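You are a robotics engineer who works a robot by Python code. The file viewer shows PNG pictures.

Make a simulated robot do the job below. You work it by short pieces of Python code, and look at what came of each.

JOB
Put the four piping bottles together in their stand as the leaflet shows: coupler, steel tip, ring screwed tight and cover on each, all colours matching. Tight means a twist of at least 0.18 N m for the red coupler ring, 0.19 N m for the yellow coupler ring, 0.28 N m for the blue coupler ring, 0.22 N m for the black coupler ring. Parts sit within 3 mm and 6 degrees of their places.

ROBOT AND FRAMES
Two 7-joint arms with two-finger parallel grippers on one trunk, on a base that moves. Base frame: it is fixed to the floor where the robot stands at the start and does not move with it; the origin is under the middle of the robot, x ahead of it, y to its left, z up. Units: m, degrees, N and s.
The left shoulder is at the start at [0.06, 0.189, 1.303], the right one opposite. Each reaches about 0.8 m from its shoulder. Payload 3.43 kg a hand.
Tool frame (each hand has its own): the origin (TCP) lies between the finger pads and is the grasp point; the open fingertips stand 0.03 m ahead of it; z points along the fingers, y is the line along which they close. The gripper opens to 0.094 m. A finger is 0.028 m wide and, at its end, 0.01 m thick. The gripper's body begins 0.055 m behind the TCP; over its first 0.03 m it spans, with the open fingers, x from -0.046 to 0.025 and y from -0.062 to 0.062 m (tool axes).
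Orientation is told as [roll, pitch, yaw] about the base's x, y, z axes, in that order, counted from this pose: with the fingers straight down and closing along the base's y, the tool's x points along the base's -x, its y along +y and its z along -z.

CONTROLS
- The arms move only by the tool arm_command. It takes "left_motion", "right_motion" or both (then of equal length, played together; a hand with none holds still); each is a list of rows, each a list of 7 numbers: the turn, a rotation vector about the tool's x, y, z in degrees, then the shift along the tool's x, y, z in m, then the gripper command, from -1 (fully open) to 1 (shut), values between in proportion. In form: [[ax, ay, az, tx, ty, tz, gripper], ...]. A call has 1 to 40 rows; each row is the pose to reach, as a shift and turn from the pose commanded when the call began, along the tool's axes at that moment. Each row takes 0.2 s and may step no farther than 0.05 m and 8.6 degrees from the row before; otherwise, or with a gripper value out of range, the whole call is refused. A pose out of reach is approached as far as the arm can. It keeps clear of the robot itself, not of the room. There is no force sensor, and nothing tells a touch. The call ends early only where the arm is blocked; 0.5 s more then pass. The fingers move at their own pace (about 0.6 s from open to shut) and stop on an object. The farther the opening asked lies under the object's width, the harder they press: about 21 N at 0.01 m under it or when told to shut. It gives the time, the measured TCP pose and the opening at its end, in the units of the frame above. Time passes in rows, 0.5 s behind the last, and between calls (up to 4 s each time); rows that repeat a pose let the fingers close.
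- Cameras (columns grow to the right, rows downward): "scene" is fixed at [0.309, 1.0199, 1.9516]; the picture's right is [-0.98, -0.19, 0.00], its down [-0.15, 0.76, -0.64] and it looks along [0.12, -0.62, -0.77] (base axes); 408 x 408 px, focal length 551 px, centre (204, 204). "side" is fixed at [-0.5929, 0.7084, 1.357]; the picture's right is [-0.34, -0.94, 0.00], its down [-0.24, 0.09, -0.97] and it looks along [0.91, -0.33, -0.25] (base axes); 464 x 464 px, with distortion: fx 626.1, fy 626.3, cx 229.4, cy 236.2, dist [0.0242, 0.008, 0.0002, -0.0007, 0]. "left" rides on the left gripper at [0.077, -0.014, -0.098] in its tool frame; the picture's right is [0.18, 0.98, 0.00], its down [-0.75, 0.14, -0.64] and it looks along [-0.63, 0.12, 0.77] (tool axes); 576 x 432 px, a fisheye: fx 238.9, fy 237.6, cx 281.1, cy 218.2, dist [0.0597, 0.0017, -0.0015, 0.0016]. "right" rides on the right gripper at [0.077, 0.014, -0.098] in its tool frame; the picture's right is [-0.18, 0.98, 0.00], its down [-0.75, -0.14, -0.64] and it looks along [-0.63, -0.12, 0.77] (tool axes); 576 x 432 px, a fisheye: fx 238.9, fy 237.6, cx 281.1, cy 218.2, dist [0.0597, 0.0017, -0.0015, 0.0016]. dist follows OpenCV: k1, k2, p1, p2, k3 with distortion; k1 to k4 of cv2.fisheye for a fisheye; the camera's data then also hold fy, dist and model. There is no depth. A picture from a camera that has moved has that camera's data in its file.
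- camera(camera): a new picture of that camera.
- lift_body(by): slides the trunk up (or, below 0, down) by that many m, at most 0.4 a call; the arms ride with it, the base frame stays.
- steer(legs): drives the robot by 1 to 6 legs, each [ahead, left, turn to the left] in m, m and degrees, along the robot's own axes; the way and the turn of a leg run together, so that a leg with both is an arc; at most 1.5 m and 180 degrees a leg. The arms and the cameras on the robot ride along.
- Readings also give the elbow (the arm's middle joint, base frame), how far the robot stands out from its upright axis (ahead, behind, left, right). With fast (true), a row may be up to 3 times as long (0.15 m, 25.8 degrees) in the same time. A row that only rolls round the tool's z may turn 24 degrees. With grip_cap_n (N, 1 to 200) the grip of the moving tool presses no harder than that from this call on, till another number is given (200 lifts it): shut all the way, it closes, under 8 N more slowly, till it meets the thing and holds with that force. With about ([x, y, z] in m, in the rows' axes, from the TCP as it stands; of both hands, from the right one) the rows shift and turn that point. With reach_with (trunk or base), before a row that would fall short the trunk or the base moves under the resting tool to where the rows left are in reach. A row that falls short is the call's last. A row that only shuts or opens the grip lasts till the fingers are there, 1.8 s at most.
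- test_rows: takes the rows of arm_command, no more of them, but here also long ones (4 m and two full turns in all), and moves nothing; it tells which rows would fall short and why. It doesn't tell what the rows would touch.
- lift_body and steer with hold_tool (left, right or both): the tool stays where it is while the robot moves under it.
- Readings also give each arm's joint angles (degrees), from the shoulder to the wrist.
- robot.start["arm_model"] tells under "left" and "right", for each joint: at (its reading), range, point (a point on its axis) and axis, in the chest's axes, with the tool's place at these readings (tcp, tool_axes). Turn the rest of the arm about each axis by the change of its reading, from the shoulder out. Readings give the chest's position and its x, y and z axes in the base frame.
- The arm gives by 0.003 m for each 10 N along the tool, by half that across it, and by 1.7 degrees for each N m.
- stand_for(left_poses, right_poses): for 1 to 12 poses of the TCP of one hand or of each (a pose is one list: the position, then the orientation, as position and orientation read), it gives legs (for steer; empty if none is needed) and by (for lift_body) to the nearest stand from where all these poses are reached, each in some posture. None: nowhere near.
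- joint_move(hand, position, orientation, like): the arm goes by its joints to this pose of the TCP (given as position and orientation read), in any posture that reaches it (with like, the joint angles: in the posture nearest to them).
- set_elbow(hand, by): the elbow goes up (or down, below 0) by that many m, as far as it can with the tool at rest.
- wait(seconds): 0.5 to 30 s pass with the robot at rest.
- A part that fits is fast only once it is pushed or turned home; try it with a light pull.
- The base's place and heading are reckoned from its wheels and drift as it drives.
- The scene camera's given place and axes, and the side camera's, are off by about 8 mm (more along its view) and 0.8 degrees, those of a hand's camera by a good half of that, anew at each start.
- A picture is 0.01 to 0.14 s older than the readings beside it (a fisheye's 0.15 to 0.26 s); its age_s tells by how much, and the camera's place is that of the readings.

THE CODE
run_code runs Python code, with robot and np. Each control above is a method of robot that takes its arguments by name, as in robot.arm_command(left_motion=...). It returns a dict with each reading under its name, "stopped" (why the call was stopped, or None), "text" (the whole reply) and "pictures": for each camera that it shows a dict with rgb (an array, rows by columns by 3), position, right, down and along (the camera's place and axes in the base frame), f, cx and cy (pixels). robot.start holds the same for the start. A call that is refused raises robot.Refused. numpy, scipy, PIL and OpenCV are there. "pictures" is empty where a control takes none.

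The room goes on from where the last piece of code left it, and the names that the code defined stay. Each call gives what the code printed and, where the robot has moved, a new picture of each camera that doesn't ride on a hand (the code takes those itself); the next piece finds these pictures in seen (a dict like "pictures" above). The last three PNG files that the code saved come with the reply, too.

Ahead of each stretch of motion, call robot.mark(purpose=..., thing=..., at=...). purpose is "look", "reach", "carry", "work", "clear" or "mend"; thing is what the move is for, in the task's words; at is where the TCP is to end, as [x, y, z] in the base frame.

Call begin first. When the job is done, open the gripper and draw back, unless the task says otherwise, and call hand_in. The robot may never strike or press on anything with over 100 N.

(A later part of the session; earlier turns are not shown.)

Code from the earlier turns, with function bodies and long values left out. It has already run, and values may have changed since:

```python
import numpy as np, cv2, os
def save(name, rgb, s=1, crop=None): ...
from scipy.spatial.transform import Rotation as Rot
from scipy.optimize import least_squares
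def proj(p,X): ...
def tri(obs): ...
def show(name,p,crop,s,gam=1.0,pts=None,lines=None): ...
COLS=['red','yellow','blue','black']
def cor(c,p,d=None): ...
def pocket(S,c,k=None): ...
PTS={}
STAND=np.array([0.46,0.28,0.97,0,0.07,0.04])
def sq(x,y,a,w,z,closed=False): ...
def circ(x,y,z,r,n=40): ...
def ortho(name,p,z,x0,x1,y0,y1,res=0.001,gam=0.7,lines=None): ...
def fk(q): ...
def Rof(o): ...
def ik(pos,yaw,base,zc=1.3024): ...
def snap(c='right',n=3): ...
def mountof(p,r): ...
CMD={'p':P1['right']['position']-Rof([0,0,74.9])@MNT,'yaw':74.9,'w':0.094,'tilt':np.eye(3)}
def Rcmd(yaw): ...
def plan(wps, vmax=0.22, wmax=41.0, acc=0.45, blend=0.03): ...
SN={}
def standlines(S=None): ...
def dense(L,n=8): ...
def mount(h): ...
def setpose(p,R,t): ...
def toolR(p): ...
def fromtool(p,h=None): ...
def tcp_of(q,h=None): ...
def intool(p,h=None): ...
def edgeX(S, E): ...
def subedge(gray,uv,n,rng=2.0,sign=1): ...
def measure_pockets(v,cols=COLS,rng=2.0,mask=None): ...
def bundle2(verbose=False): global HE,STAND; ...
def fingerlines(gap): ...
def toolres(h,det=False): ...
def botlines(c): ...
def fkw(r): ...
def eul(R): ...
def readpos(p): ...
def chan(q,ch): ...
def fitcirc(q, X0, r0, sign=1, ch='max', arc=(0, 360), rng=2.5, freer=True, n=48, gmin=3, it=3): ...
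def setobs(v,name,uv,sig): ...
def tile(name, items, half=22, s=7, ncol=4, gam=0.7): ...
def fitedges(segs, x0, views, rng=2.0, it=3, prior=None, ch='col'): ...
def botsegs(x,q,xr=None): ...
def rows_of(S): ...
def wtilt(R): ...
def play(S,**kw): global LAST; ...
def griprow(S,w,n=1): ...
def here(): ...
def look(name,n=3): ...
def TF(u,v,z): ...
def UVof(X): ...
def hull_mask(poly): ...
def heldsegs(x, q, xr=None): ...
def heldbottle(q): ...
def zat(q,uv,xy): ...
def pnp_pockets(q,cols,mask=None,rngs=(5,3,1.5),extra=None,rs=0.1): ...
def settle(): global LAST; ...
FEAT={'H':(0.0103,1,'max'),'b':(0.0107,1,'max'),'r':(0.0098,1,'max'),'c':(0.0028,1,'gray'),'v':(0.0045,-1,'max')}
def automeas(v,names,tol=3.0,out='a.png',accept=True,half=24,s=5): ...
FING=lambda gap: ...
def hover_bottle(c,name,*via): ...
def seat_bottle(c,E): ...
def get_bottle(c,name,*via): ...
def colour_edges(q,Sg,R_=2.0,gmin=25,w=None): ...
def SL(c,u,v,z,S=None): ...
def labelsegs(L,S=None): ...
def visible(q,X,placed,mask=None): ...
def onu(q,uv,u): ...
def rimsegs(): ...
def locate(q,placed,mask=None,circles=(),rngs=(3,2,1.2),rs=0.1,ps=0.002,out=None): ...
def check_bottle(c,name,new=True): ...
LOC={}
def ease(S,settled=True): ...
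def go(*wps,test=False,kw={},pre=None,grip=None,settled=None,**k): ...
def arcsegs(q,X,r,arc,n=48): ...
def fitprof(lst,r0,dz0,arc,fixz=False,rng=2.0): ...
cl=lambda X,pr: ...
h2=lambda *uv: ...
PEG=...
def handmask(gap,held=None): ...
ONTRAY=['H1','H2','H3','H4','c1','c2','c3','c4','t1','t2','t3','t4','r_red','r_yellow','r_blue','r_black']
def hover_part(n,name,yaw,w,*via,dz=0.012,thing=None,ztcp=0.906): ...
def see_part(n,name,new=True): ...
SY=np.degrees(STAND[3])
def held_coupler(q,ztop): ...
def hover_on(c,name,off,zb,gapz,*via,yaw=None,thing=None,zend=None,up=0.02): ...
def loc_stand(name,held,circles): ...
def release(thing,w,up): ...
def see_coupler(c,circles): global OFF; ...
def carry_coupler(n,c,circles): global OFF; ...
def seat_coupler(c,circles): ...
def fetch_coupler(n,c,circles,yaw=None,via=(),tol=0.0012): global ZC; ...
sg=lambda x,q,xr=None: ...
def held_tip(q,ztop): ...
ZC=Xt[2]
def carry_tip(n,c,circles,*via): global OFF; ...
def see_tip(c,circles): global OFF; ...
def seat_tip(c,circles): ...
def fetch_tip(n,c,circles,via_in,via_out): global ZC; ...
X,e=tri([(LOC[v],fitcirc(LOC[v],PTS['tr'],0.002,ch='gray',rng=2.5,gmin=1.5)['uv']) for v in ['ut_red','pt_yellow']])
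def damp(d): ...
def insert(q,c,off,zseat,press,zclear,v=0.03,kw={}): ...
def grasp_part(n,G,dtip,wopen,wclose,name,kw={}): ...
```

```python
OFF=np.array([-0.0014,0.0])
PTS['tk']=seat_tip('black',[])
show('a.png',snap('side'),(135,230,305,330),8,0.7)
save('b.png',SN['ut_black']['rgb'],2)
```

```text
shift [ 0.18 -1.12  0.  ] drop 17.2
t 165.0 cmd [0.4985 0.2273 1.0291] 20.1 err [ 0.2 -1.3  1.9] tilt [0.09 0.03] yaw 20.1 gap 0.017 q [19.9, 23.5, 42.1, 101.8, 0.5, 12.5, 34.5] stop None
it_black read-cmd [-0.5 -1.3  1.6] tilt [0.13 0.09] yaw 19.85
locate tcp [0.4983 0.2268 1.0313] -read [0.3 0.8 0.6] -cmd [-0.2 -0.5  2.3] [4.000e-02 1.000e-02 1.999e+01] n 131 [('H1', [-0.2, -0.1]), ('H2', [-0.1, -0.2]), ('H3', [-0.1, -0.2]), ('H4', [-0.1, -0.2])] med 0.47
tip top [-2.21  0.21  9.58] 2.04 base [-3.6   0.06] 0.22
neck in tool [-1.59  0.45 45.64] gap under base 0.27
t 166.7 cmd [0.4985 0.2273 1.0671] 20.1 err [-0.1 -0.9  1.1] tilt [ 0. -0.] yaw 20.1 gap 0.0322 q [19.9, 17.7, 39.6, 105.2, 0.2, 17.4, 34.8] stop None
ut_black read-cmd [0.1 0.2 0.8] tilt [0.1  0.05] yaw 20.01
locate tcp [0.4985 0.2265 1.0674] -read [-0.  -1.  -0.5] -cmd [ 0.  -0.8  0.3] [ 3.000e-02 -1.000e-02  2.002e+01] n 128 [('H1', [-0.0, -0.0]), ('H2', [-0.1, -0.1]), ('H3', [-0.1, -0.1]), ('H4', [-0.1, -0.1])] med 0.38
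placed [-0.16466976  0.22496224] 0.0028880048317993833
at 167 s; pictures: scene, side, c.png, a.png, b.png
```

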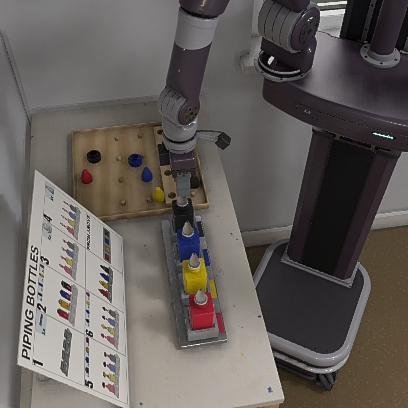

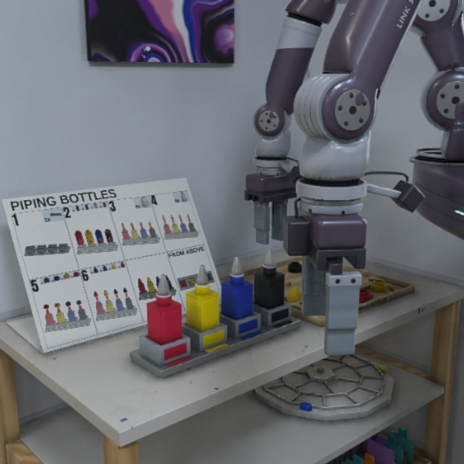

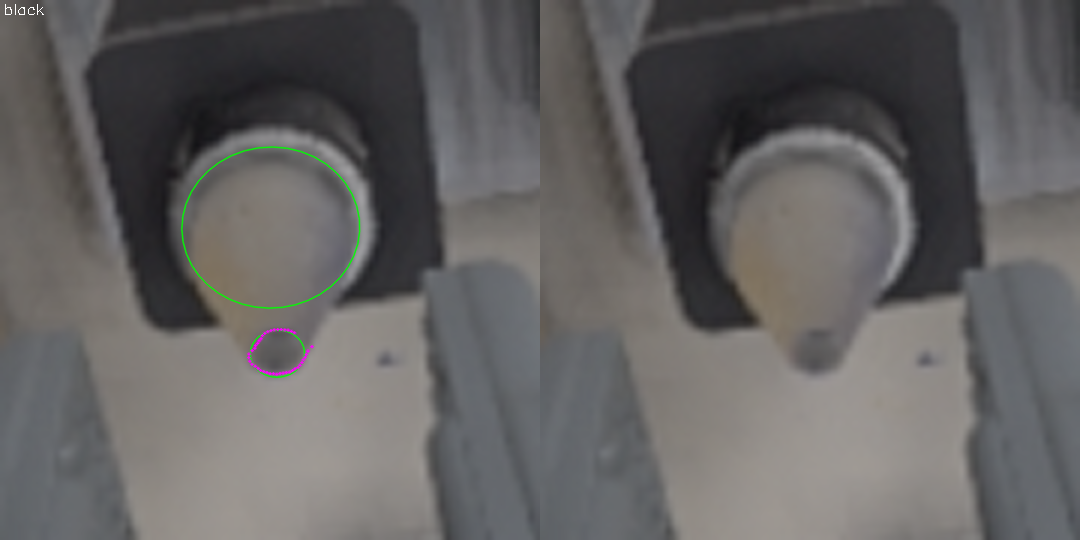

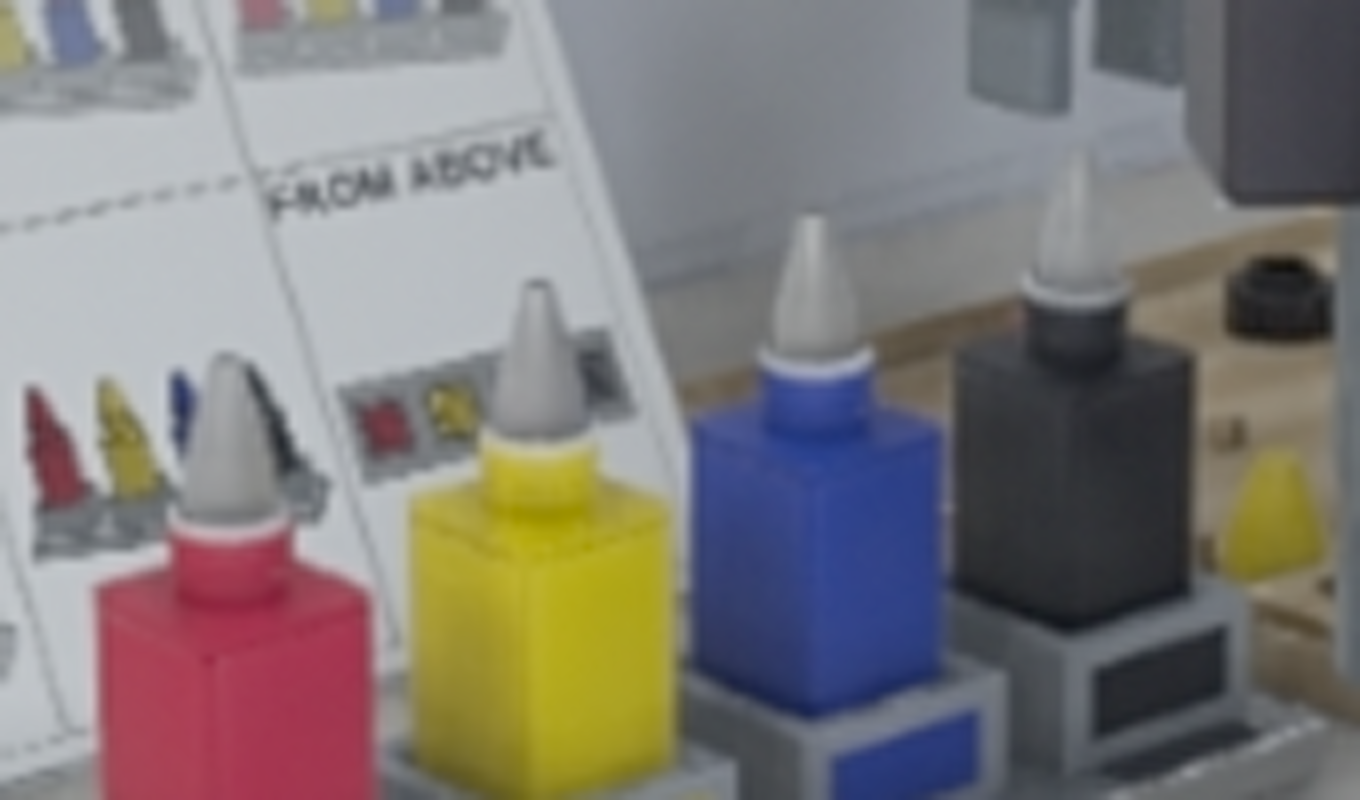

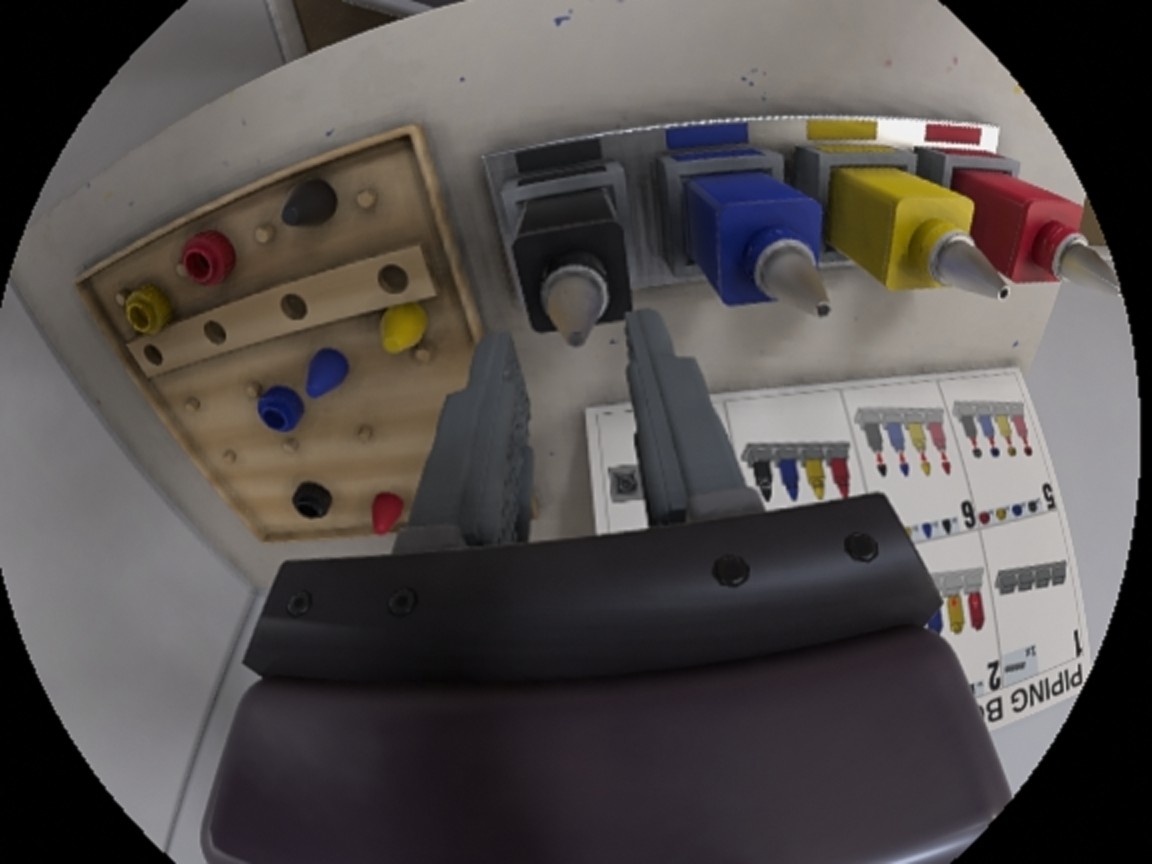

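```python
def fitflange(q,X0,arc=(-85,85),rng=2.0,r=0.013):
    sg=lambda x,q,xr=None:arcsegs(q,np.array([x[0],x[1],0.986]),r,arc,n=60)
    x,rms,m=fitedges(sg,X0[:2],[q],rng=rng,it=2); return np.r_[x,0.986],rms,m[0]
items=[]; FL={}
for c,vs in [('red',['ut_red','pt_yellow','ut_yellow','ut_blue']),('yellow',['ut_yellow','pt_blue','ut_blue','ut_black']),('blue',['ut_blue','pt_black','ut_black']),('black',['ut_black'])]:
    L=[]
    for v in vs:
        q=LOC[v]; f=fitcirc(q,np.r_[PTS['n_'+c][:2],0.986],0.013,sign=-1,ch=(0,0,1) if c=='yellow' else (0,1,0),arc=(-85,85),rng=2,freer=False,n=60)
        print(c,v,((UVof(f['X'])-UVof(pocket(STAND,c)))*1e3).round(2),round(f['rms'],2),f['n']); L.append(f['X']); items.append((q,f['X'],[circ(*f['X'],0.013)],v,f['m']))
    FL[c]=np.mean(L[:3],0)
tile('a.png',items,half=30,s=5,ncol=4)
R_=PTS['r_red']; N_=PTS['n_red']
S=go(dict(p=TF(0.54,-0.07,1.06),yaw=50,b=0.06),dict(p=R_+[0,0,0.072],yaw=110,b=0.03),dict(p=R_+[0,0,0.019],v=0.1),test=True)
keep=dict(CMD)
S=np.array([np.r_[R_+[0,0,0.072],110,0.05],np.r_[R_+[0,0,0.019],110,0.05],np.r_[TF(0.55,-0.05,1.07),160,0.05],np.r_[N_+[0,0,0.08],240,0.05],np.r_[N_+[0,0,0.03],240,0.05],np.r_[N_+[0,0,0.03],120,0.05],np.r_[N_+[0,0,0.03],0,0.05],np.r_[N_+[0,0,0.03],-85,0.05]])
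print(robot.test_rows(right_motion=rows_of(S))['text'])
```

```text
red ut_red [ 0.37 -0.91] 0.11 29
red pt_yellow [ 0.47 -0.95] 0.12 29
red ut_yellow [ 0.33 -1.02] 0.12 29
red ut_blue [ 0.64 -1.41] 0.03 29
yellow ut_yellow [-0.52 -0.49] 0.12 29
yellow pt_blue [-0.26 -0.53] 0.13 28
yellow ut_blue [-0.28 -0.9 ] 0.11 29
yellow ut_black [-0.17 -1.33] 0.1 29
blue ut_blue [0.4  0.33] 0.12 29
blue pt_black [0.46 0.01] 0.08 29
blue ut_black [0.54 0.03] 0.13 29
black ut_black [ 0.09 -0.62] 0.12 29
19 every row is in reach
every row is in reach
at 167 s; pictures: scene, side, a.png
```

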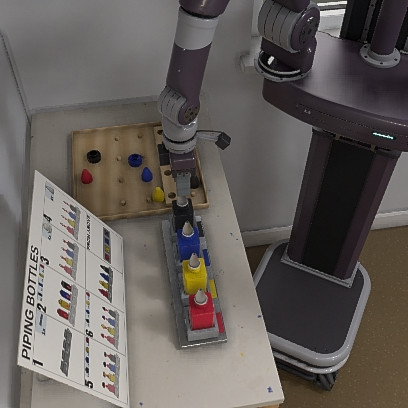

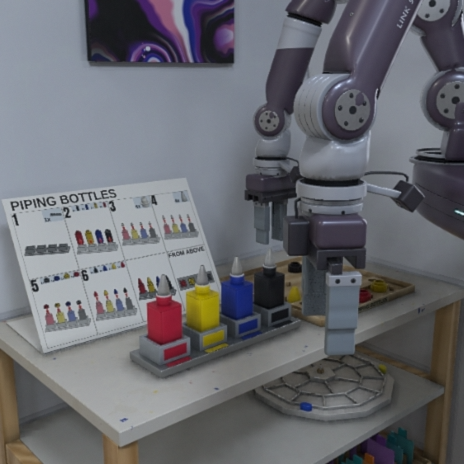

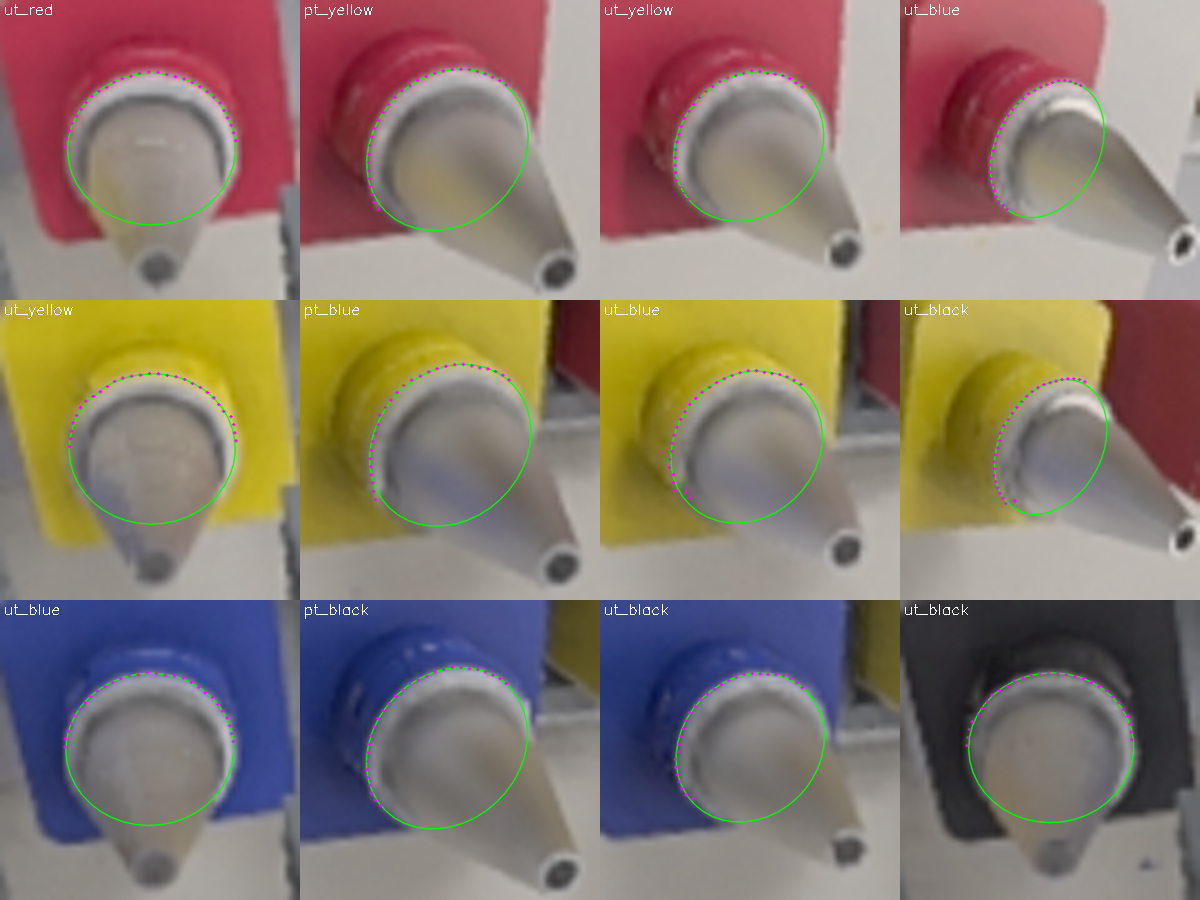

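```python
for c in COLS: PTS['n_'+c]=np.r_[FL[c][:2],0.9857]
G=hover_part('r_red','h_rred',110,0.05,dict(p=TF(0.54,-0.07,1.06),yaw=50,w=0.04,b=0.06),thing='red coupler ring',ztcp=0.9055)
save('b.png',SN['h_rred']['rgb'],2)
```

```text
t 170.7 cmd [ 0.5448 -0.0216  0.9289] 110.0 err [ 0.3 -1.7 -0.1] tilt [-0.03  0.09] yaw 109.7 gap 0.0502 q [72.5, 15.0, 83.0, 82.3, -28.6, -0.2, -78.7] stop None
h_rred read-cmd [ 0.3 -1.7  0.2] tilt [-0.03  0.15] yaw 109.66
locate tcp [ 0.5457 -0.0228  0.9293] -read [0.7 0.4 0.2] -cmd [ 0.9 -1.3  0.4] [ 2.5000e-01 -3.0000e-02  1.0979e+02] n 0 [('H1', [-0.3, 0.2]), ('H2', [0.0, -0.0]), ('r_yellow', [0.1, -0.2]), ('r_blue', [-0.0, 0.2]), ('r_black', [0.2, -0.4])] med 0.68
r_red moved [-0.12  0.21  0.  ] r 10.17 rms 0.12 in tool [-1.72  0.28 42.42]
at 171 s; pictures: scene, side, a.png, b.png
```

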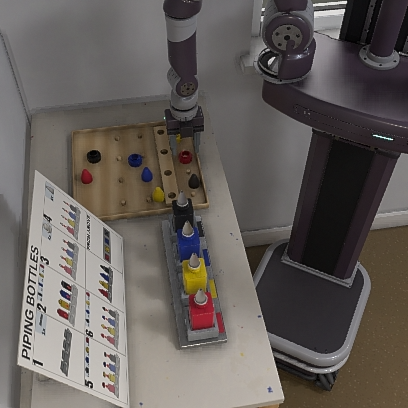

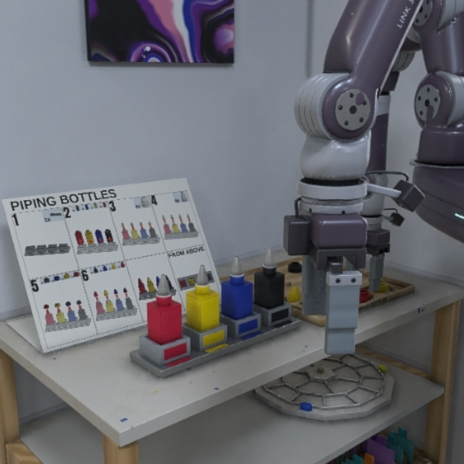

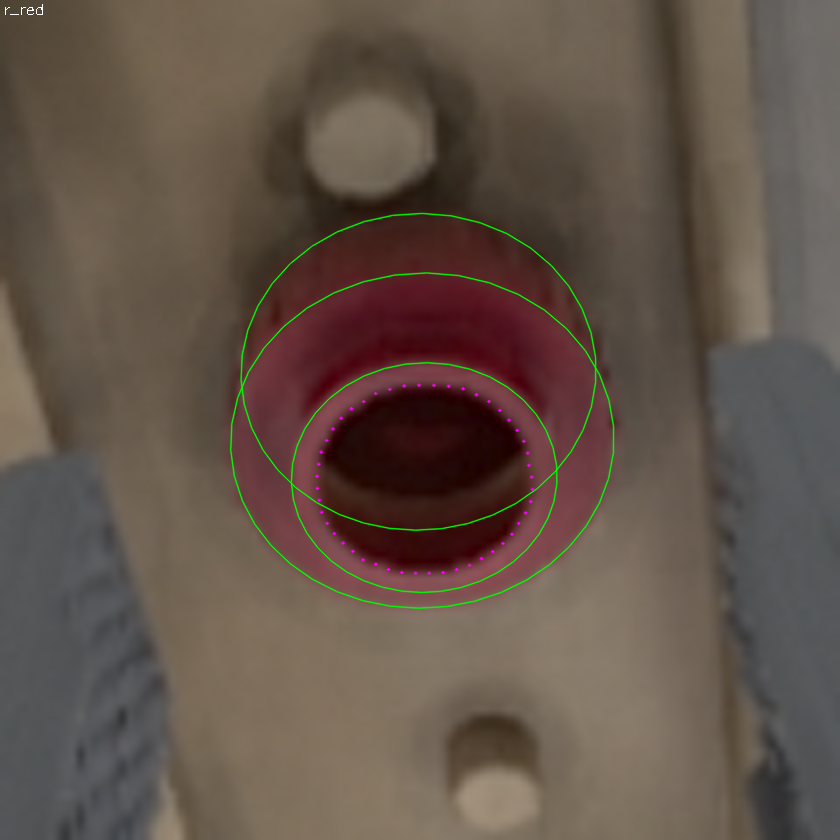

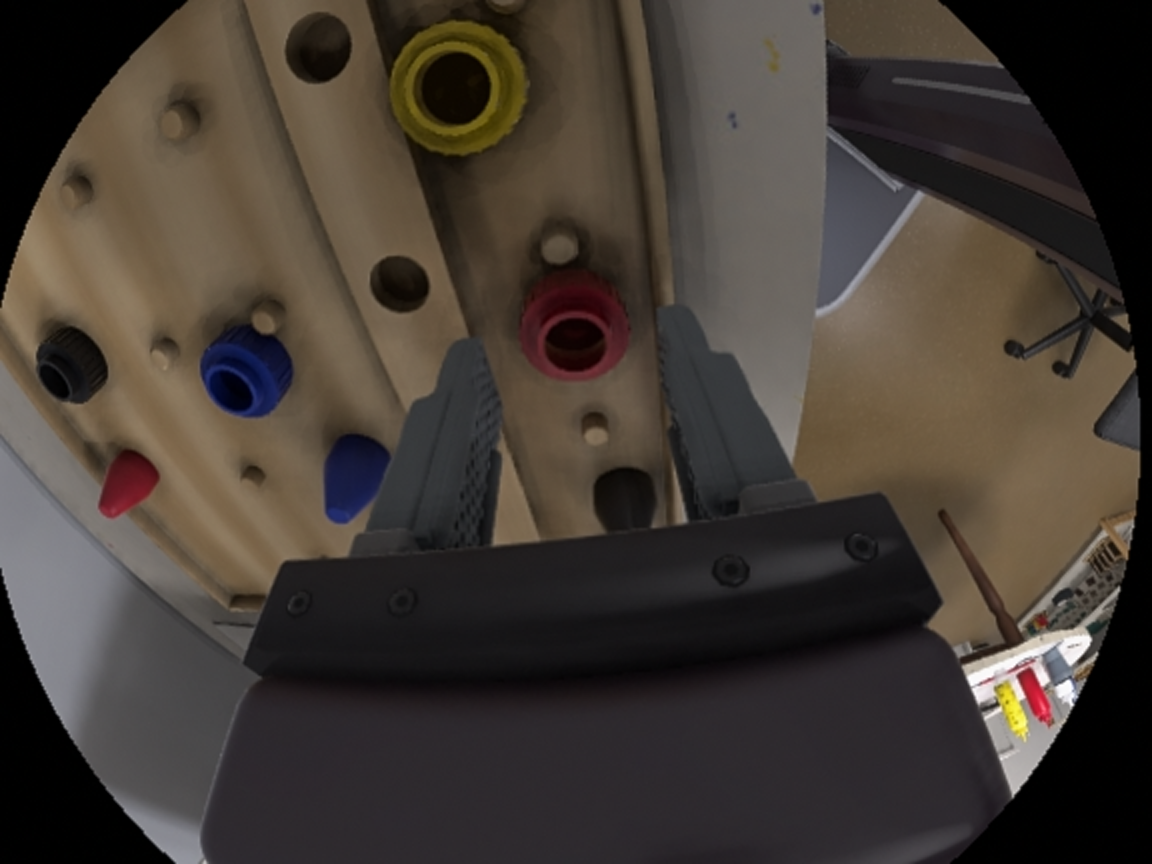

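```python
def held_ring(q,ztop):
    qt=intool(q); f=fitcirc(qt,np.array([0,0,ztop]),0.0101,rng=4,freer=False,gmin=1.5); f=fitcirc(qt,f['X'],0.0101,rng=1.5,gmin=1.5); a=f['X']
    def sg(x,q,xr=None): return arcsegs(q,np.array([x[0],x[1],ztop+0.0216]),0.0184,(-50,50),n=90)
    x,rms,m=fitedges(sg,a[:2],[qt],prior=lambda y:np.array([(y[1]-a[1])/0.001*0.5]))
    print('ring top',(a*1e3).round(2),round(f['r']*1e3,2),round(f['rms'],2),'bottom',(x*1e3).round(2),round(rms,2))
    return a,np.r_[x,ztop+0.0216],np.vstack([f['m'],m[0]])
PTS['r_red']=G[0]
print(robot.test_rows(right_motion=rows_of(np.array([np.r_[G[0][:2],0.9057,110,0.046]])))['text'])
Xt=grasp_part('r_red',G,0.0112,0.045,0.02,'g_rred'); ZC=Xt[2]
q=LOC['g_rred']; qt=intool(q); a,b,m=held_ring(q,ZC)
tile('a.png',[(qt,(a+b)/2,[circ(*a,0.0101),circ(*b,0.0184)],'ring',m),(qt,(a+b)/2,[],'')],half=55,s=7,ncol=2)
```

```text
every row is in reach
t 172.3 cmd [ 0.5447 -0.0213  0.9057] 110.0 err [-2.  -2.9  2.4] tilt [-0.3   0.53] yaw 109.7 gap 0.0358 q [72.0, 17.9, 87.4, 74.8, -28.5, 0.5, -78.3] stop None
g_rred read-cmd [-2.1 -1.5  2.5] tilt [-0.27  0.51] yaw 109.72
locate tcp [ 0.5426 -0.0227  0.9088] -read [0.  0.1 0.6] -cmd [-2.1 -1.3  3.2] [  0.53   0.12 109.86] n 0 [('H1', [-0.3, 0.3]), ('H2', [-0.0, -0.1]), ('r_yellow', [0.2, -0.1]), ('r_blue', [0.0, 0.0])] med 0.41
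expected top in tool [-0.6  -2.6  21.94]
ring top [-2.32  0.04 21.94] 10.53 0.14 bottom [-1.46 -0.88] 0.15
at 172 s; pictures: scene, side, a.png
```

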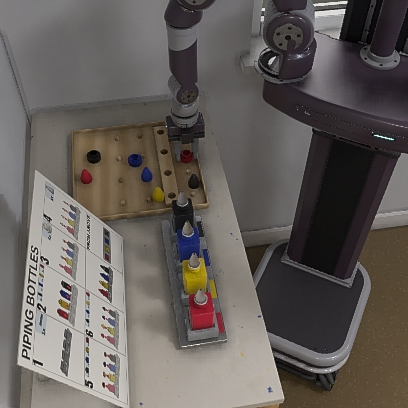

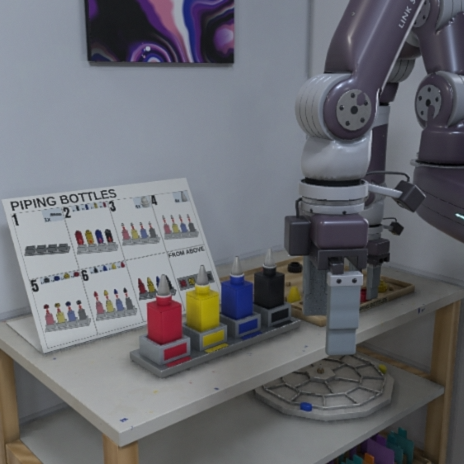

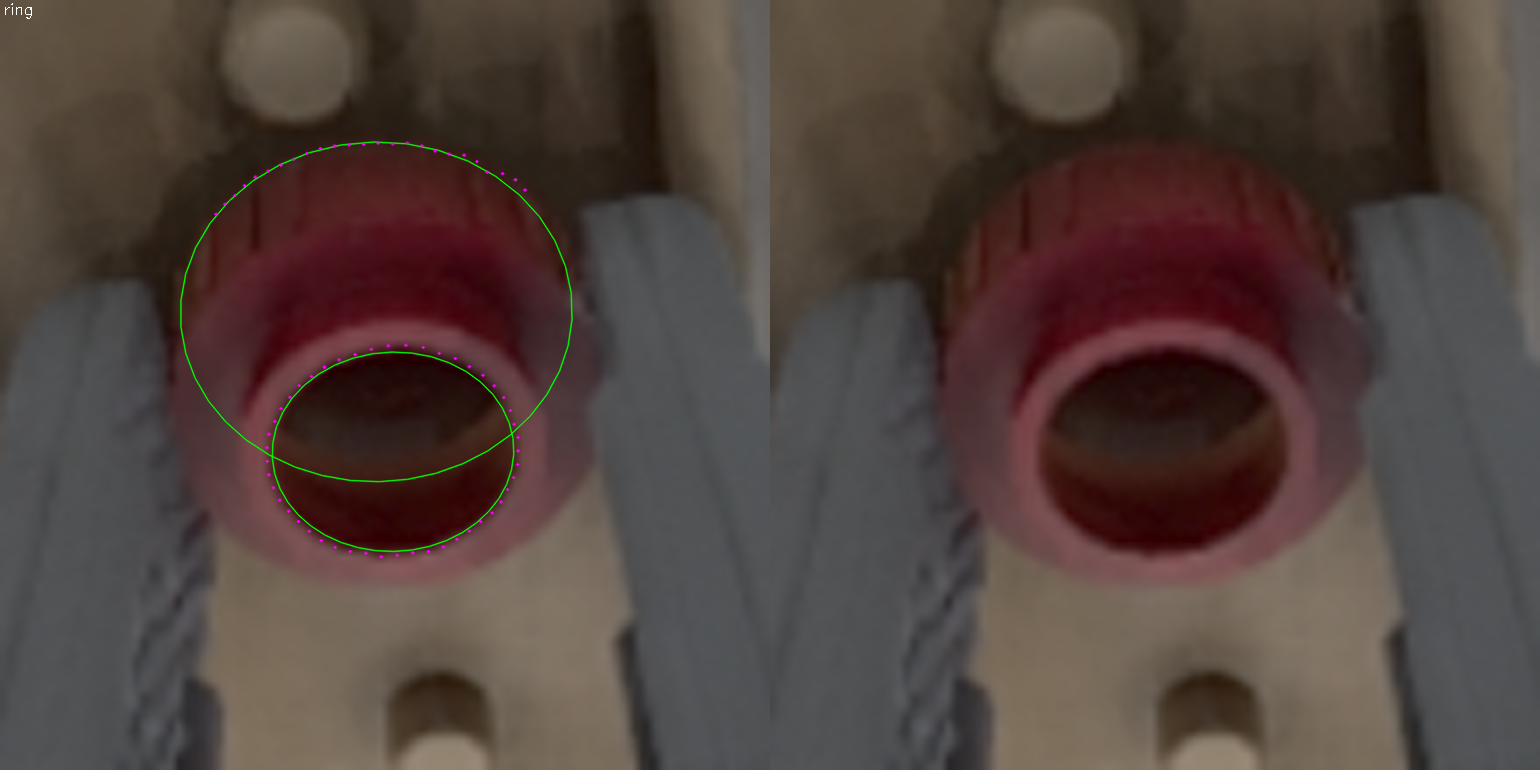

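```python
print(LAST['text'])
def ring_z(q,z0):
    qt=intool(q); z=z0
    for i in range(3):
        f=fitcirc(qt,np.array([0,0,z]) if i==0 else X,0.01015,rng=4 if i==0 else 2,gmin=1.5); c=qt['position']; X=c+(f['X']-c)*0.01017/f['r']; z=X[2]
    return X
print('hover',ring_z(LOC['h_rred'],0.0424)*1e3,'grasp',ring_z(LOC['g_rred'],0.02)*1e3)
q=LOC['g_rred']
show('a.png',q,(0,0,576,300),2.5,0.7,pts=[PTS[n] for n in ['H1','H2','H3','r_yellow','r_blue','r_black']]+PEG)
show('b.png',snap('scene'),(150,110,220,190),12,0.7)
```

```text
clock: 172.3
left_position: [-0.0369, 0.404, 1.1171]
left_orientation: [0.0, 0.0, 74.9]
left_finger_gap: 0.094
left_joint angles: [13.4, 20.6, 21.6, 111.3, 0.0, 26.5, -13.4]
left_elbow: [-0.0433, 0.2519, 1.5476]
right_position: [0.5427, -0.0242, 0.9081]
right_orientation: [0.6, 0.1, 109.7]
right_finger_gap: 0.0358
right_joint angles: [72.0, 17.9, 87.4, 74.8, -28.5, 0.5, -78.3]
right_elbow: [0.5104, -0.025, 1.3844]
right joints allow a turn about the tool's z of: [360.0, -220.0]
trunk travel left (down, up): [-0.88, 0.11]
robot x, y, heading: [0.1193, -0.0454, 74.9]
stands out: [0.44, 0.257, 0.33, 0.464]
chest position: [0.1192, -0.0412, 1.3074]
chest axes: [[0.2609, 0.9654, -0.0002], [-0.9654, 0.2609, -0.0001], [-0.0001, 0.0003, 1.0]]
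hover [-1.72038964  0.28051385 42.41316354] grasp [ 0.30916715  0.38662908 18.02350486]
at 172 s; pictures: a.png, b.png
```

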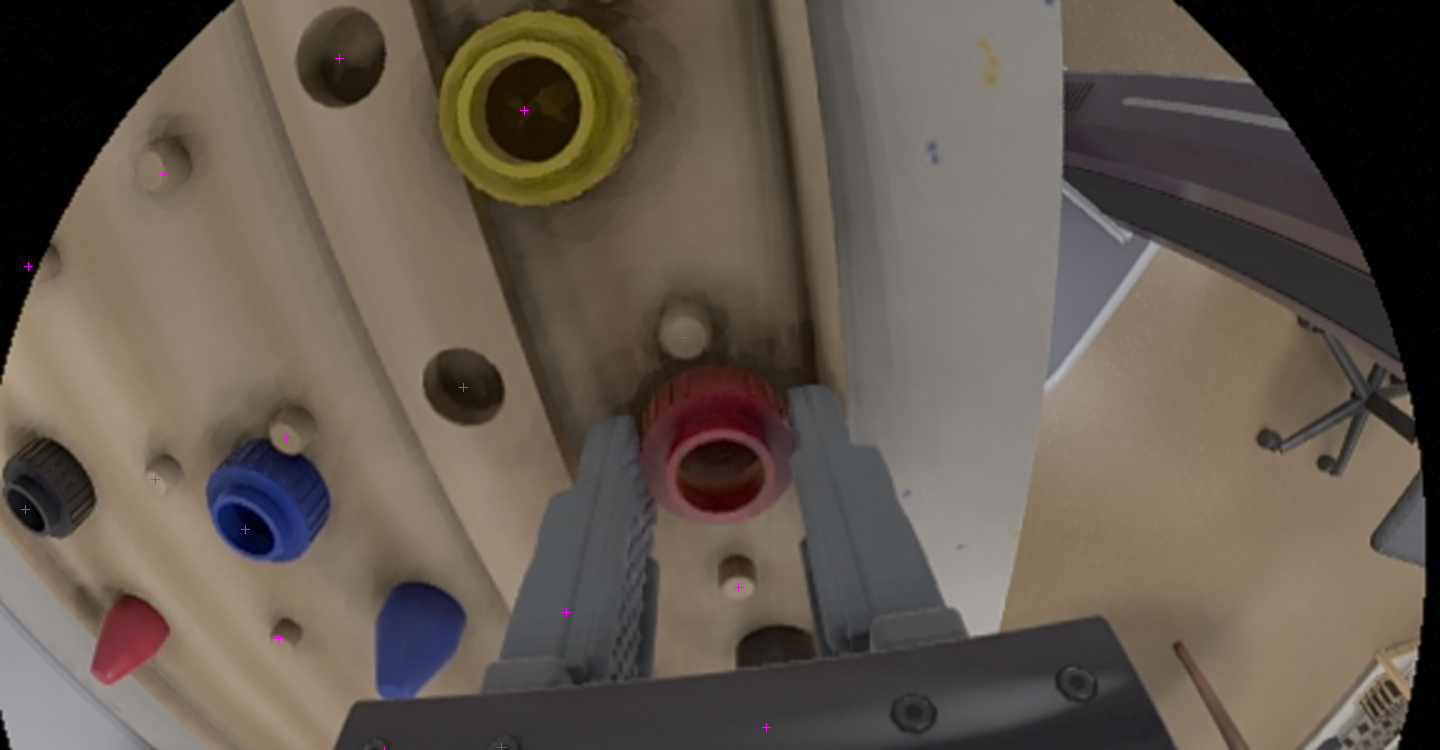

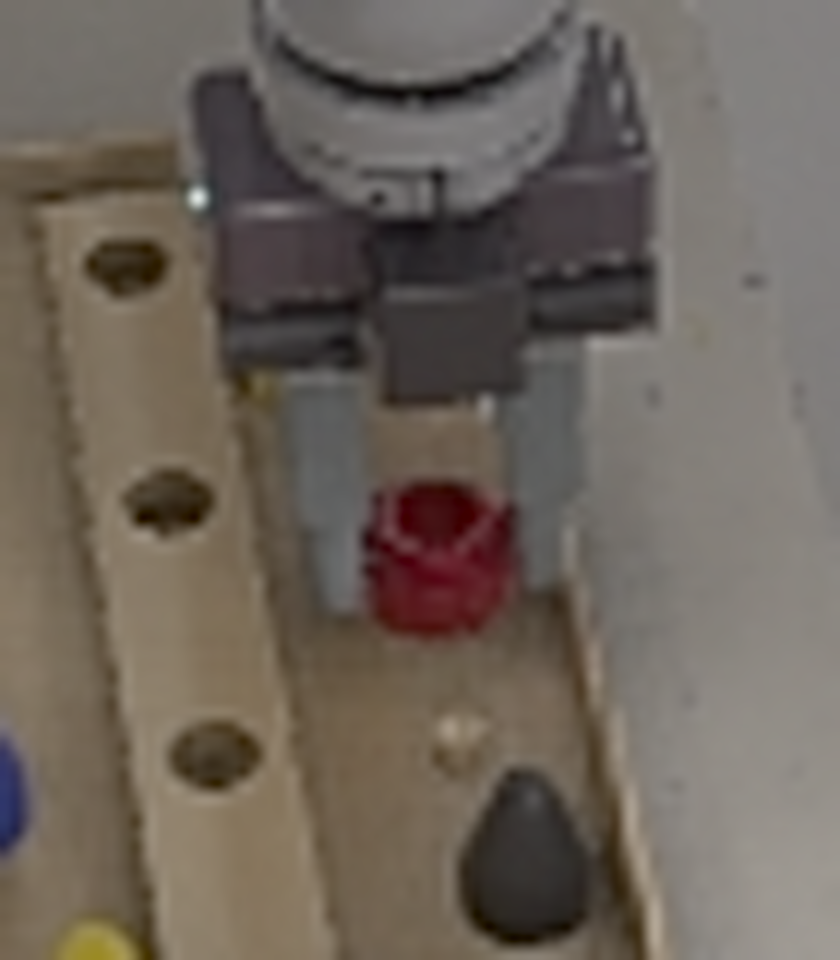

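```python
ZC=0.0183
CMD['p']=CMD['p']+[-0.0005,-0.0005,0.0005]
tgt=PTS['n_red']+[0,0,0.040+ZC+0.0216]
S=go(dict(d=[0,0,0.07],b=0.04),dict(p=TF(0.585,-0.03,1.085),yaw=160,b=0.1),dict(p=tgt+[0,0,0.02],yaw=240,b=0.025),dict(p=tgt,v=0.08),test=True)
q=hover_on('red','pr_red',np.array([0.0002,0]),ZC+0.0216,0.040,dict(d=[0,0,0.07],b=0.04),dict(p=TF(0.585,-0.03,1.085),yaw=160,b=0.1),yaw=240,thing='red coupler ring',zend=0.046)
X=ring_z(q,ZC); print(X*1e3); a,b,m=held_ring(q,X[2])
show('a.png',q,(0,0,576,300),2.5,0.7,lines=[circ(*PTS['n_'+c][:2],0.986,0.013) for c in COLS]+[dense(sq(*pocket(STAND,c)[:2],STAND[3],0.0635,STAND[2],True)) for c in COLS])
```

```text
25 every row is in reach
t 178.3 cmd [0.4118 0.4669 1.0656] 240.0 err [-0.  -1.  -2.1] tilt [-0.19 -0.12] yaw -120.0 gap 0.0355 q [-4.4, 69.0, -18.6, 84.9, -0.1, 44.7, -160.5] stop None
pr_red read-cmd [ 0.3 -0.6 -1.4] tilt [-0.32 -0.06] yaw -120.06
[-4.85686942 -0.2213293  24.84192462]
ring top [-2.34 -0.57 24.84] 10.61 0.29 bottom [-2.84 -0.83] 0.25
at 178 s; pictures: scene, side, a.png
```

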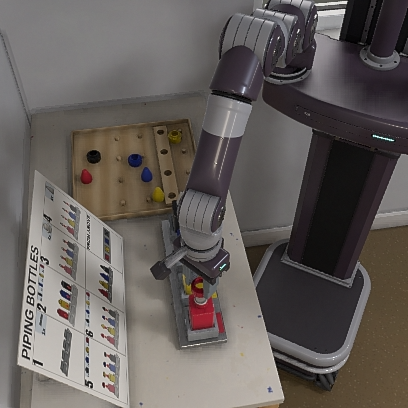

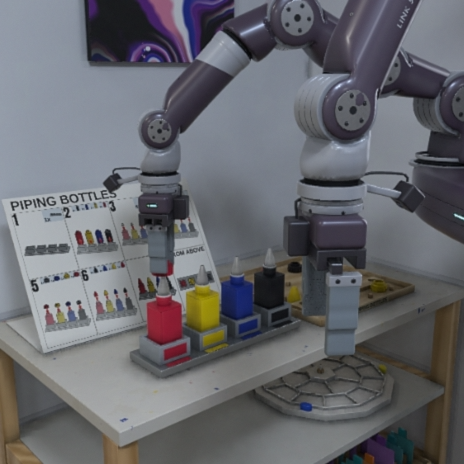

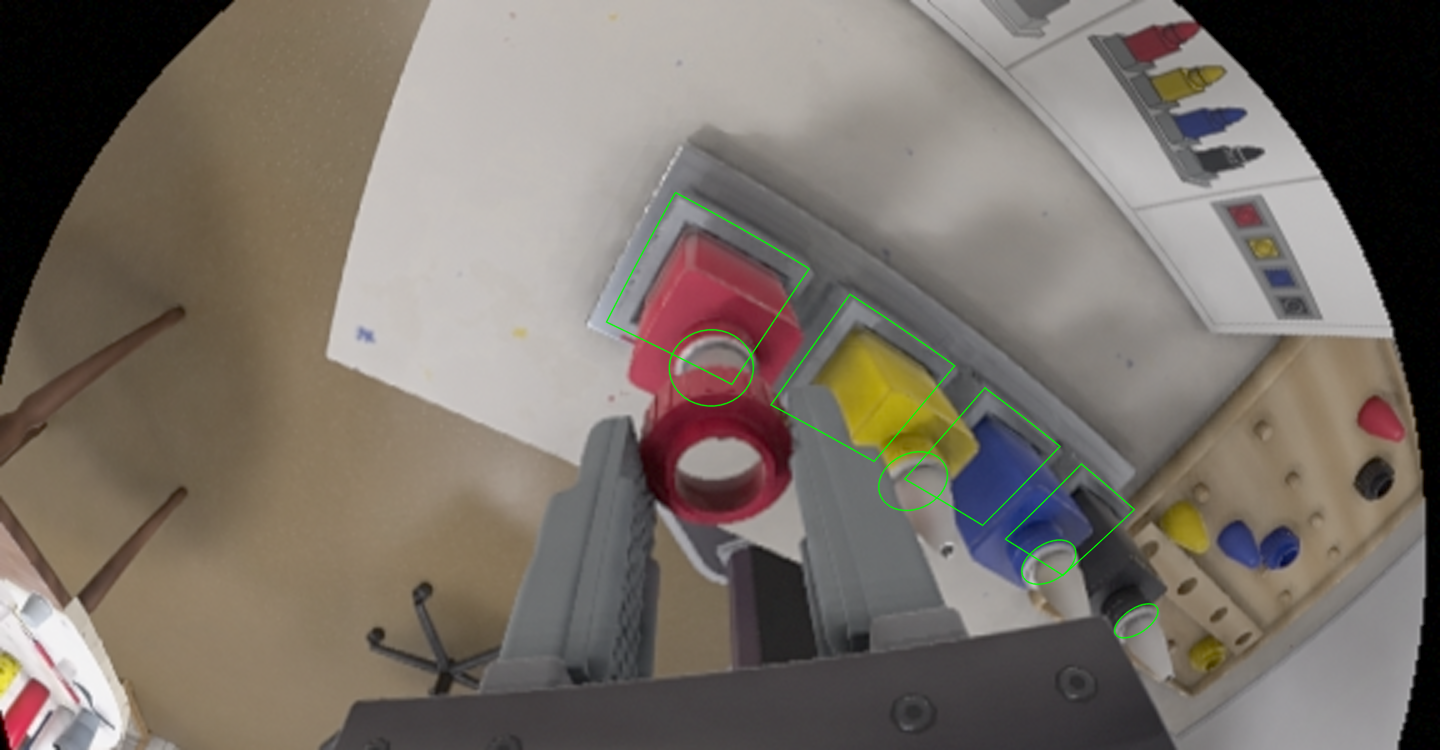

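```python
def held_ring2(q,z0,x0=(0,0),freez=0.001):
    qt=intool(q)
    def sg(x,q,xr=None):
        return np.vstack([arcsegs(q,np.array([x[0],x[1],x[2]]),0.01015,(-75,75),n=48),arcsegs(q,np.array([x[0],x[1],x[2]+0.0068]),0.0185,(125,235),n=60),arcsegs(q,np.array([x[3],x[1],x[2]+0.0216]),0.0184,[(-60,60)],n=60)])
    x,rms,m=fitedges(sg,[x0[0],x0[1],z0,x0[0]],[qt],rng=2.5,prior=lambda y:np.array([(y[2]-z0)/freez*0.3,(y[3]-y[0])/0.001*0.3]))
    print('ring x,y,z,xbottom',(x*1e3).round(2),round(rms,2)); return x,m[0]
def ringlines(x): return [circ(x[0],x[1],x[2],0.01015),circ(x[0],x[1],x[2]+0.0068,0.0185),circ(x[3],x[1],x[2]+0.0216,0.0184)]
FCH={'red':(0,1,0),'yellow':(0,0,1),'blue':(0,1,0),'black':(0,1,0)}
def outersegs():
    out=[]
    for c in COLS:
        for d in [(1,0),(-1,0),(0,1),(0,-1)]:
            for s in np.linspace(-0.8,0.8,7):
                u,v=(d[0]+s*d[1])*WO/2,(d[1]+s*d[0])*WO/2; out.append([SL(c,u,v,0),SL(c,u+0.001*d[1],v+0.001*d[0],0)])
    return np.array(out)
WO=0.0632
def loc_far(name,flanges,held,rings=(),show_=True):
    q0=q=fromtool(SN[name]); mask=handmask(SN[name]['read']['right_finger_gap'],held)
    for rg in (4,2,1.2):
        M=[]
        for c in flanges:
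            Sg=arcsegs(q,np.r_[PTS['n_'+c][:2],0.986],0.013,(-85,85),n=60); uv=proj(q,Sg[:,0]); t=proj(q,Sg[:,1])-uv; nn=np.c_[-t[:,1],t[:,0]]; nn/=np.linalg.norm(nn,axis=1)[:,None]
            nn*=np.sign((nn*(uv-proj(q,np.r_[PTS['n_'+c][:2],0.986]))).sum(1))[:,None]
            off,g,ok=subedge(chan(q,FCH[c]),uv,nn,rg,-1); ok&=(g>10)&mask(uv); M.append((Sg[:,0][ok],(uv+off[:,None]*nn)[ok],nn[ok]))
        CC=[]
        for n in ['H1','H2','H3','H4']+list(rings):
            r0,sg,ch=FEAT[n[0]]; uv0=proj(q,PTS[n])[0]
            if rg>2 or not(10<uv0[0]<566 and 8<uv0[1]<265 and np.hypot(uv0[0]-281,uv0[1]-218)<270) or not mask([uv0])[0]: continue
            f=fitcirc(q,PTS[n],r0,sign=sg,ch=ch,rng=rg,freer=False,it=2); f=f and fitcirc(q,f['X'],r0,sign=sg,ch=ch,rng=1.5,it=1)
            if f and f['rms']<0.2 and f['n']>42 and abs(f['r']-r0)<0.0007: CC.append((n,f['uv']))
        qq=q
        def f(d):
            c=cor(None,qq,d); t,Rt=tcp_of(c)
            return np.concatenate([((proj(c,X)-m)*nn).sum(1)/0.5 for X,m,nn in M if len(X)]+[(proj(c,PTS[n])[0]-uv)/0.3 for n,uv in CC]+[Rot.from_matrix(Rt@q0['Rt'].T).as_rotvec()/np.radians(0.1),(t-0.5*(q0['cmd'][0]+q0['cmd0'][0]))/0.0012])
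        r=least_squares(f,np.zeros(6),loss='cauchy',f_scale=1.5,x_scale='jac'); q=cor(None,qq,r.x)
    t,Rt=tcp_of(q); LOC[name]=q; q['M']=np.vstack([m for X,m,nn in M])
    print('far tcp',t.round(4),'-read',((t-q['cmd'][0])*1e3).round(1),'-cmd',((t-q['cmd0'][0])*1e3).round(1),eul(Rt),[(len(X),np.median(((proj(q,X)-m)*nn).sum(1)).round(2)) for X,m,nn in M if len(X)],[(n,(proj(q,PTS[n])[0]-uv).round(1).tolist()) for n,uv in CC])
    return q
HR=[(0.013,0.018),(0.0185,0.025),(0.0185,0.04)]
held_ring2(SN['g_rred'],ZC,freez=0.005)
q=loc_far('pr_red',COLS,HR); x,m=held_ring2(q,ZC,freez=0.005)
t,Rt=tcp_of(q); N=(PTS['n_red']-t)@Rt; print('neck in tool',(N*1e3).round(2)); qt=intool(q)
tile('b.png',[(qt,x[:3]+[0,0,0.025],ringlines(x)+[(circ(*N,0.013),(255,255,0))],'red',np.vstack([m,q['M']])),(qt,x[:3]+[0,0,0.025],[],'')],half=55,s=7,ncol=2)
show('a.png',snap('side'),(135,245,200,320),12,0.8)
```

```text
ring x,y,z,xbottom [ 1.12  0.06 16.32  0.91] 0.25
far tcp [0.4123 0.469  1.0651] -read [0.2 2.7 0.9] -cmd [ 0.5  2.1 -0.5] [   0.16   -0.21 -119.97] [(27, np.float64(0.07)), (12, np.float64(-0.24)), (29, np.float64(-0.06)), (18, np.float64(0.19))] [('H1', [-0.0, 0.0]), ('H2', [-0.1, 0.1]), ('H3', [-0.0, -0.1])]
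ring x,y,z,xbottom [1.04e+00 1.00e-02 1.67e+01 5.40e-01] 0.33
neck in tool [-1.59  0.38 79.41]
at 178 s; pictures: b.png, a.png
```

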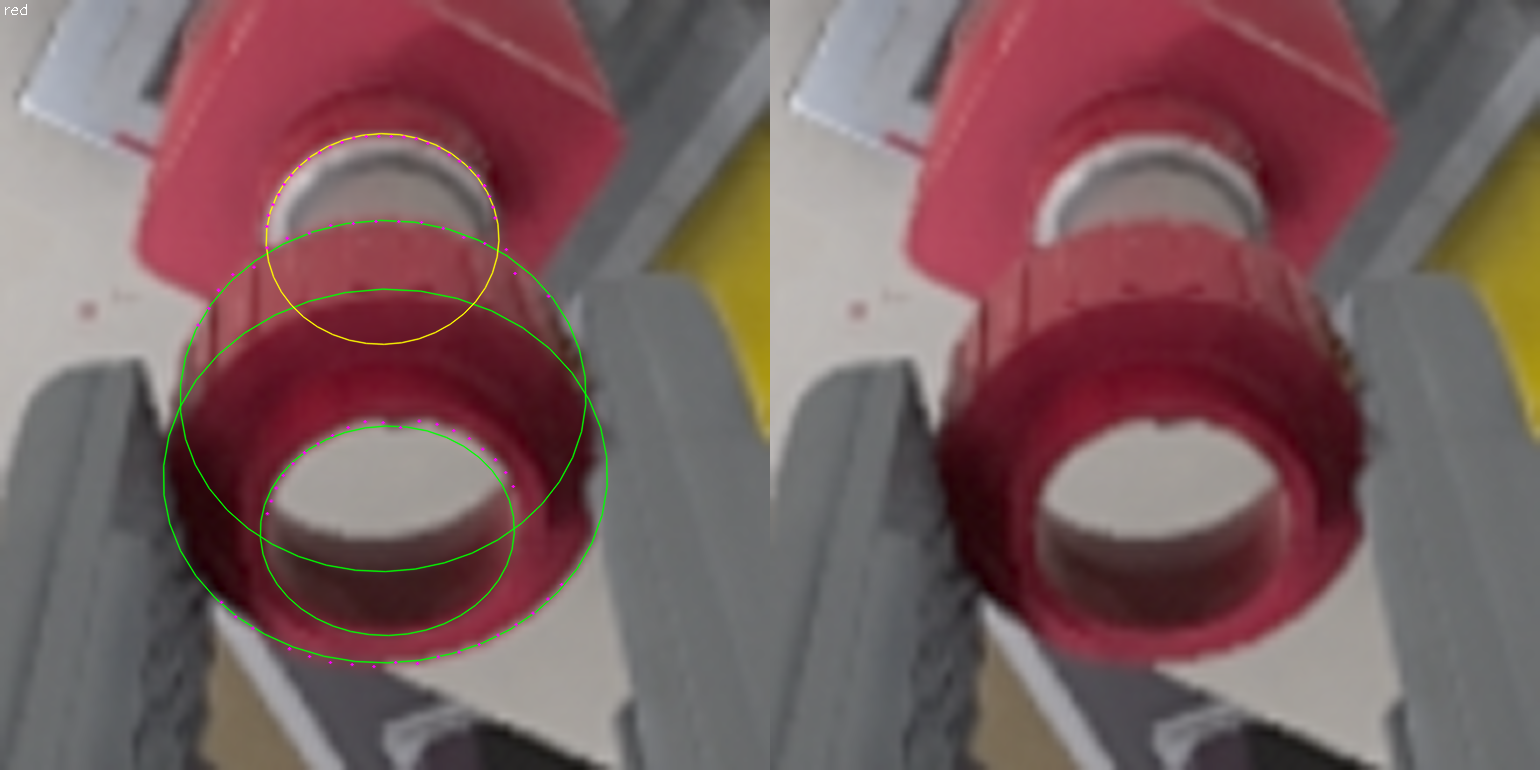

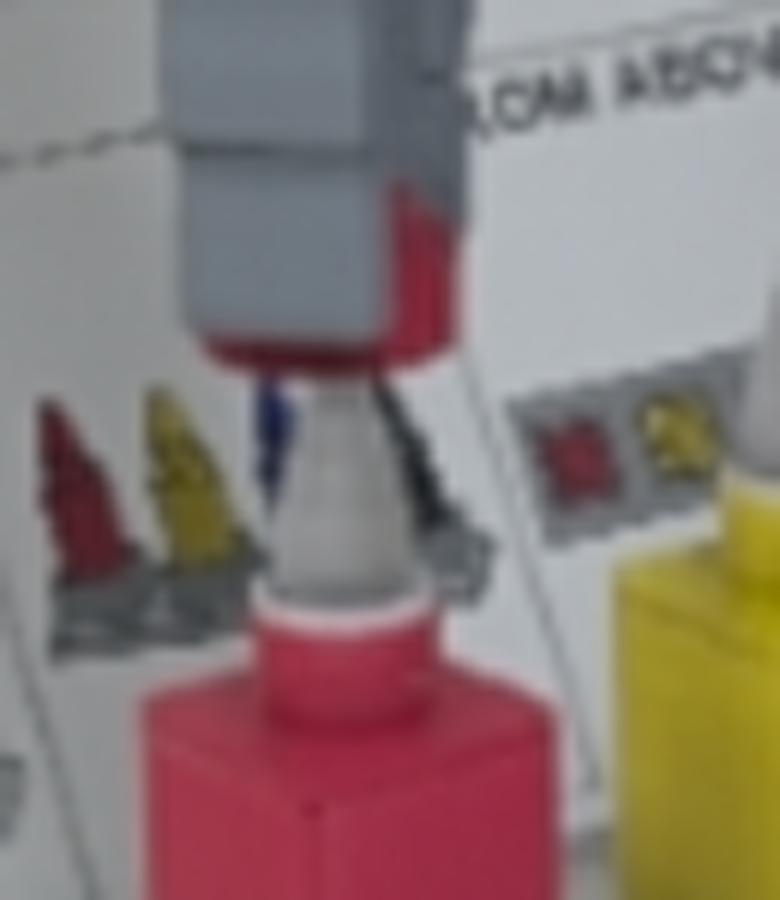

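```python
ZC=0.0177; OFF=np.array([0.0003,0.0])
insert(LOC['pr_red'],'red',OFF,ZC+0.0216-0.006,0.0,0.008,v=0.05)
look('ir_red'); q=loc_far('ir_red',['yellow','blue','black'],HR); x,m=held_ring2(q,ZC,freez=0.001)
t,Rt=tcp_of(q); N=(PTS['n_red']-t)@Rt; print('neck in tool',(N*1e3).round(2)); qt=intool(q)
show('b.png',q,(150,80,500,290),4,0.7,lines=[circ(*PTS['n_'+c][:2],0.986,0.013) for c in COLS]+[dense(sq(*PTS['n_red'][:2],STAND[3],0.046,0.9697,True))])
show('a.png',snap('side'),(135,245,200,320),12,0.8)
```

```text
shift [-0.62 -1.83  0.  ] drop 46.1
t 180.1 cmd [0.4117 0.4671 1.019 ] 240.0 err [-0.8 -0.   4.2] tilt [ 0.15 -0.55] yaw -120.1 gap 0.0355 q [-4.5, 73.3, -16.6, 82.5, -0.5, 40.5, -160.1] stop None
ir_red read-cmd [-0.5 -0.6  5. ] tilt [ 0.14 -0.38] yaw -120.17
far tcp [0.4111 0.4695 1.0254] -read [-0.1  2.9  1.4] -cmd [-0.6  2.3  6.4] [   0.25    0.29 -119.96] [(13, np.float64(-0.16)), (2, np.float64(0.39)), (18, np.float64(0.04))] [('H2', [-0.1, 0.1]), ('H3', [-0.0, -0.0])]
ring x,y,z,xbottom [ 1.56  0.16 15.92  1.09] 0.13
neck in tool [-1.9   1.72 39.65]
at 180 s; pictures: scene, side, b.png, a.png
```

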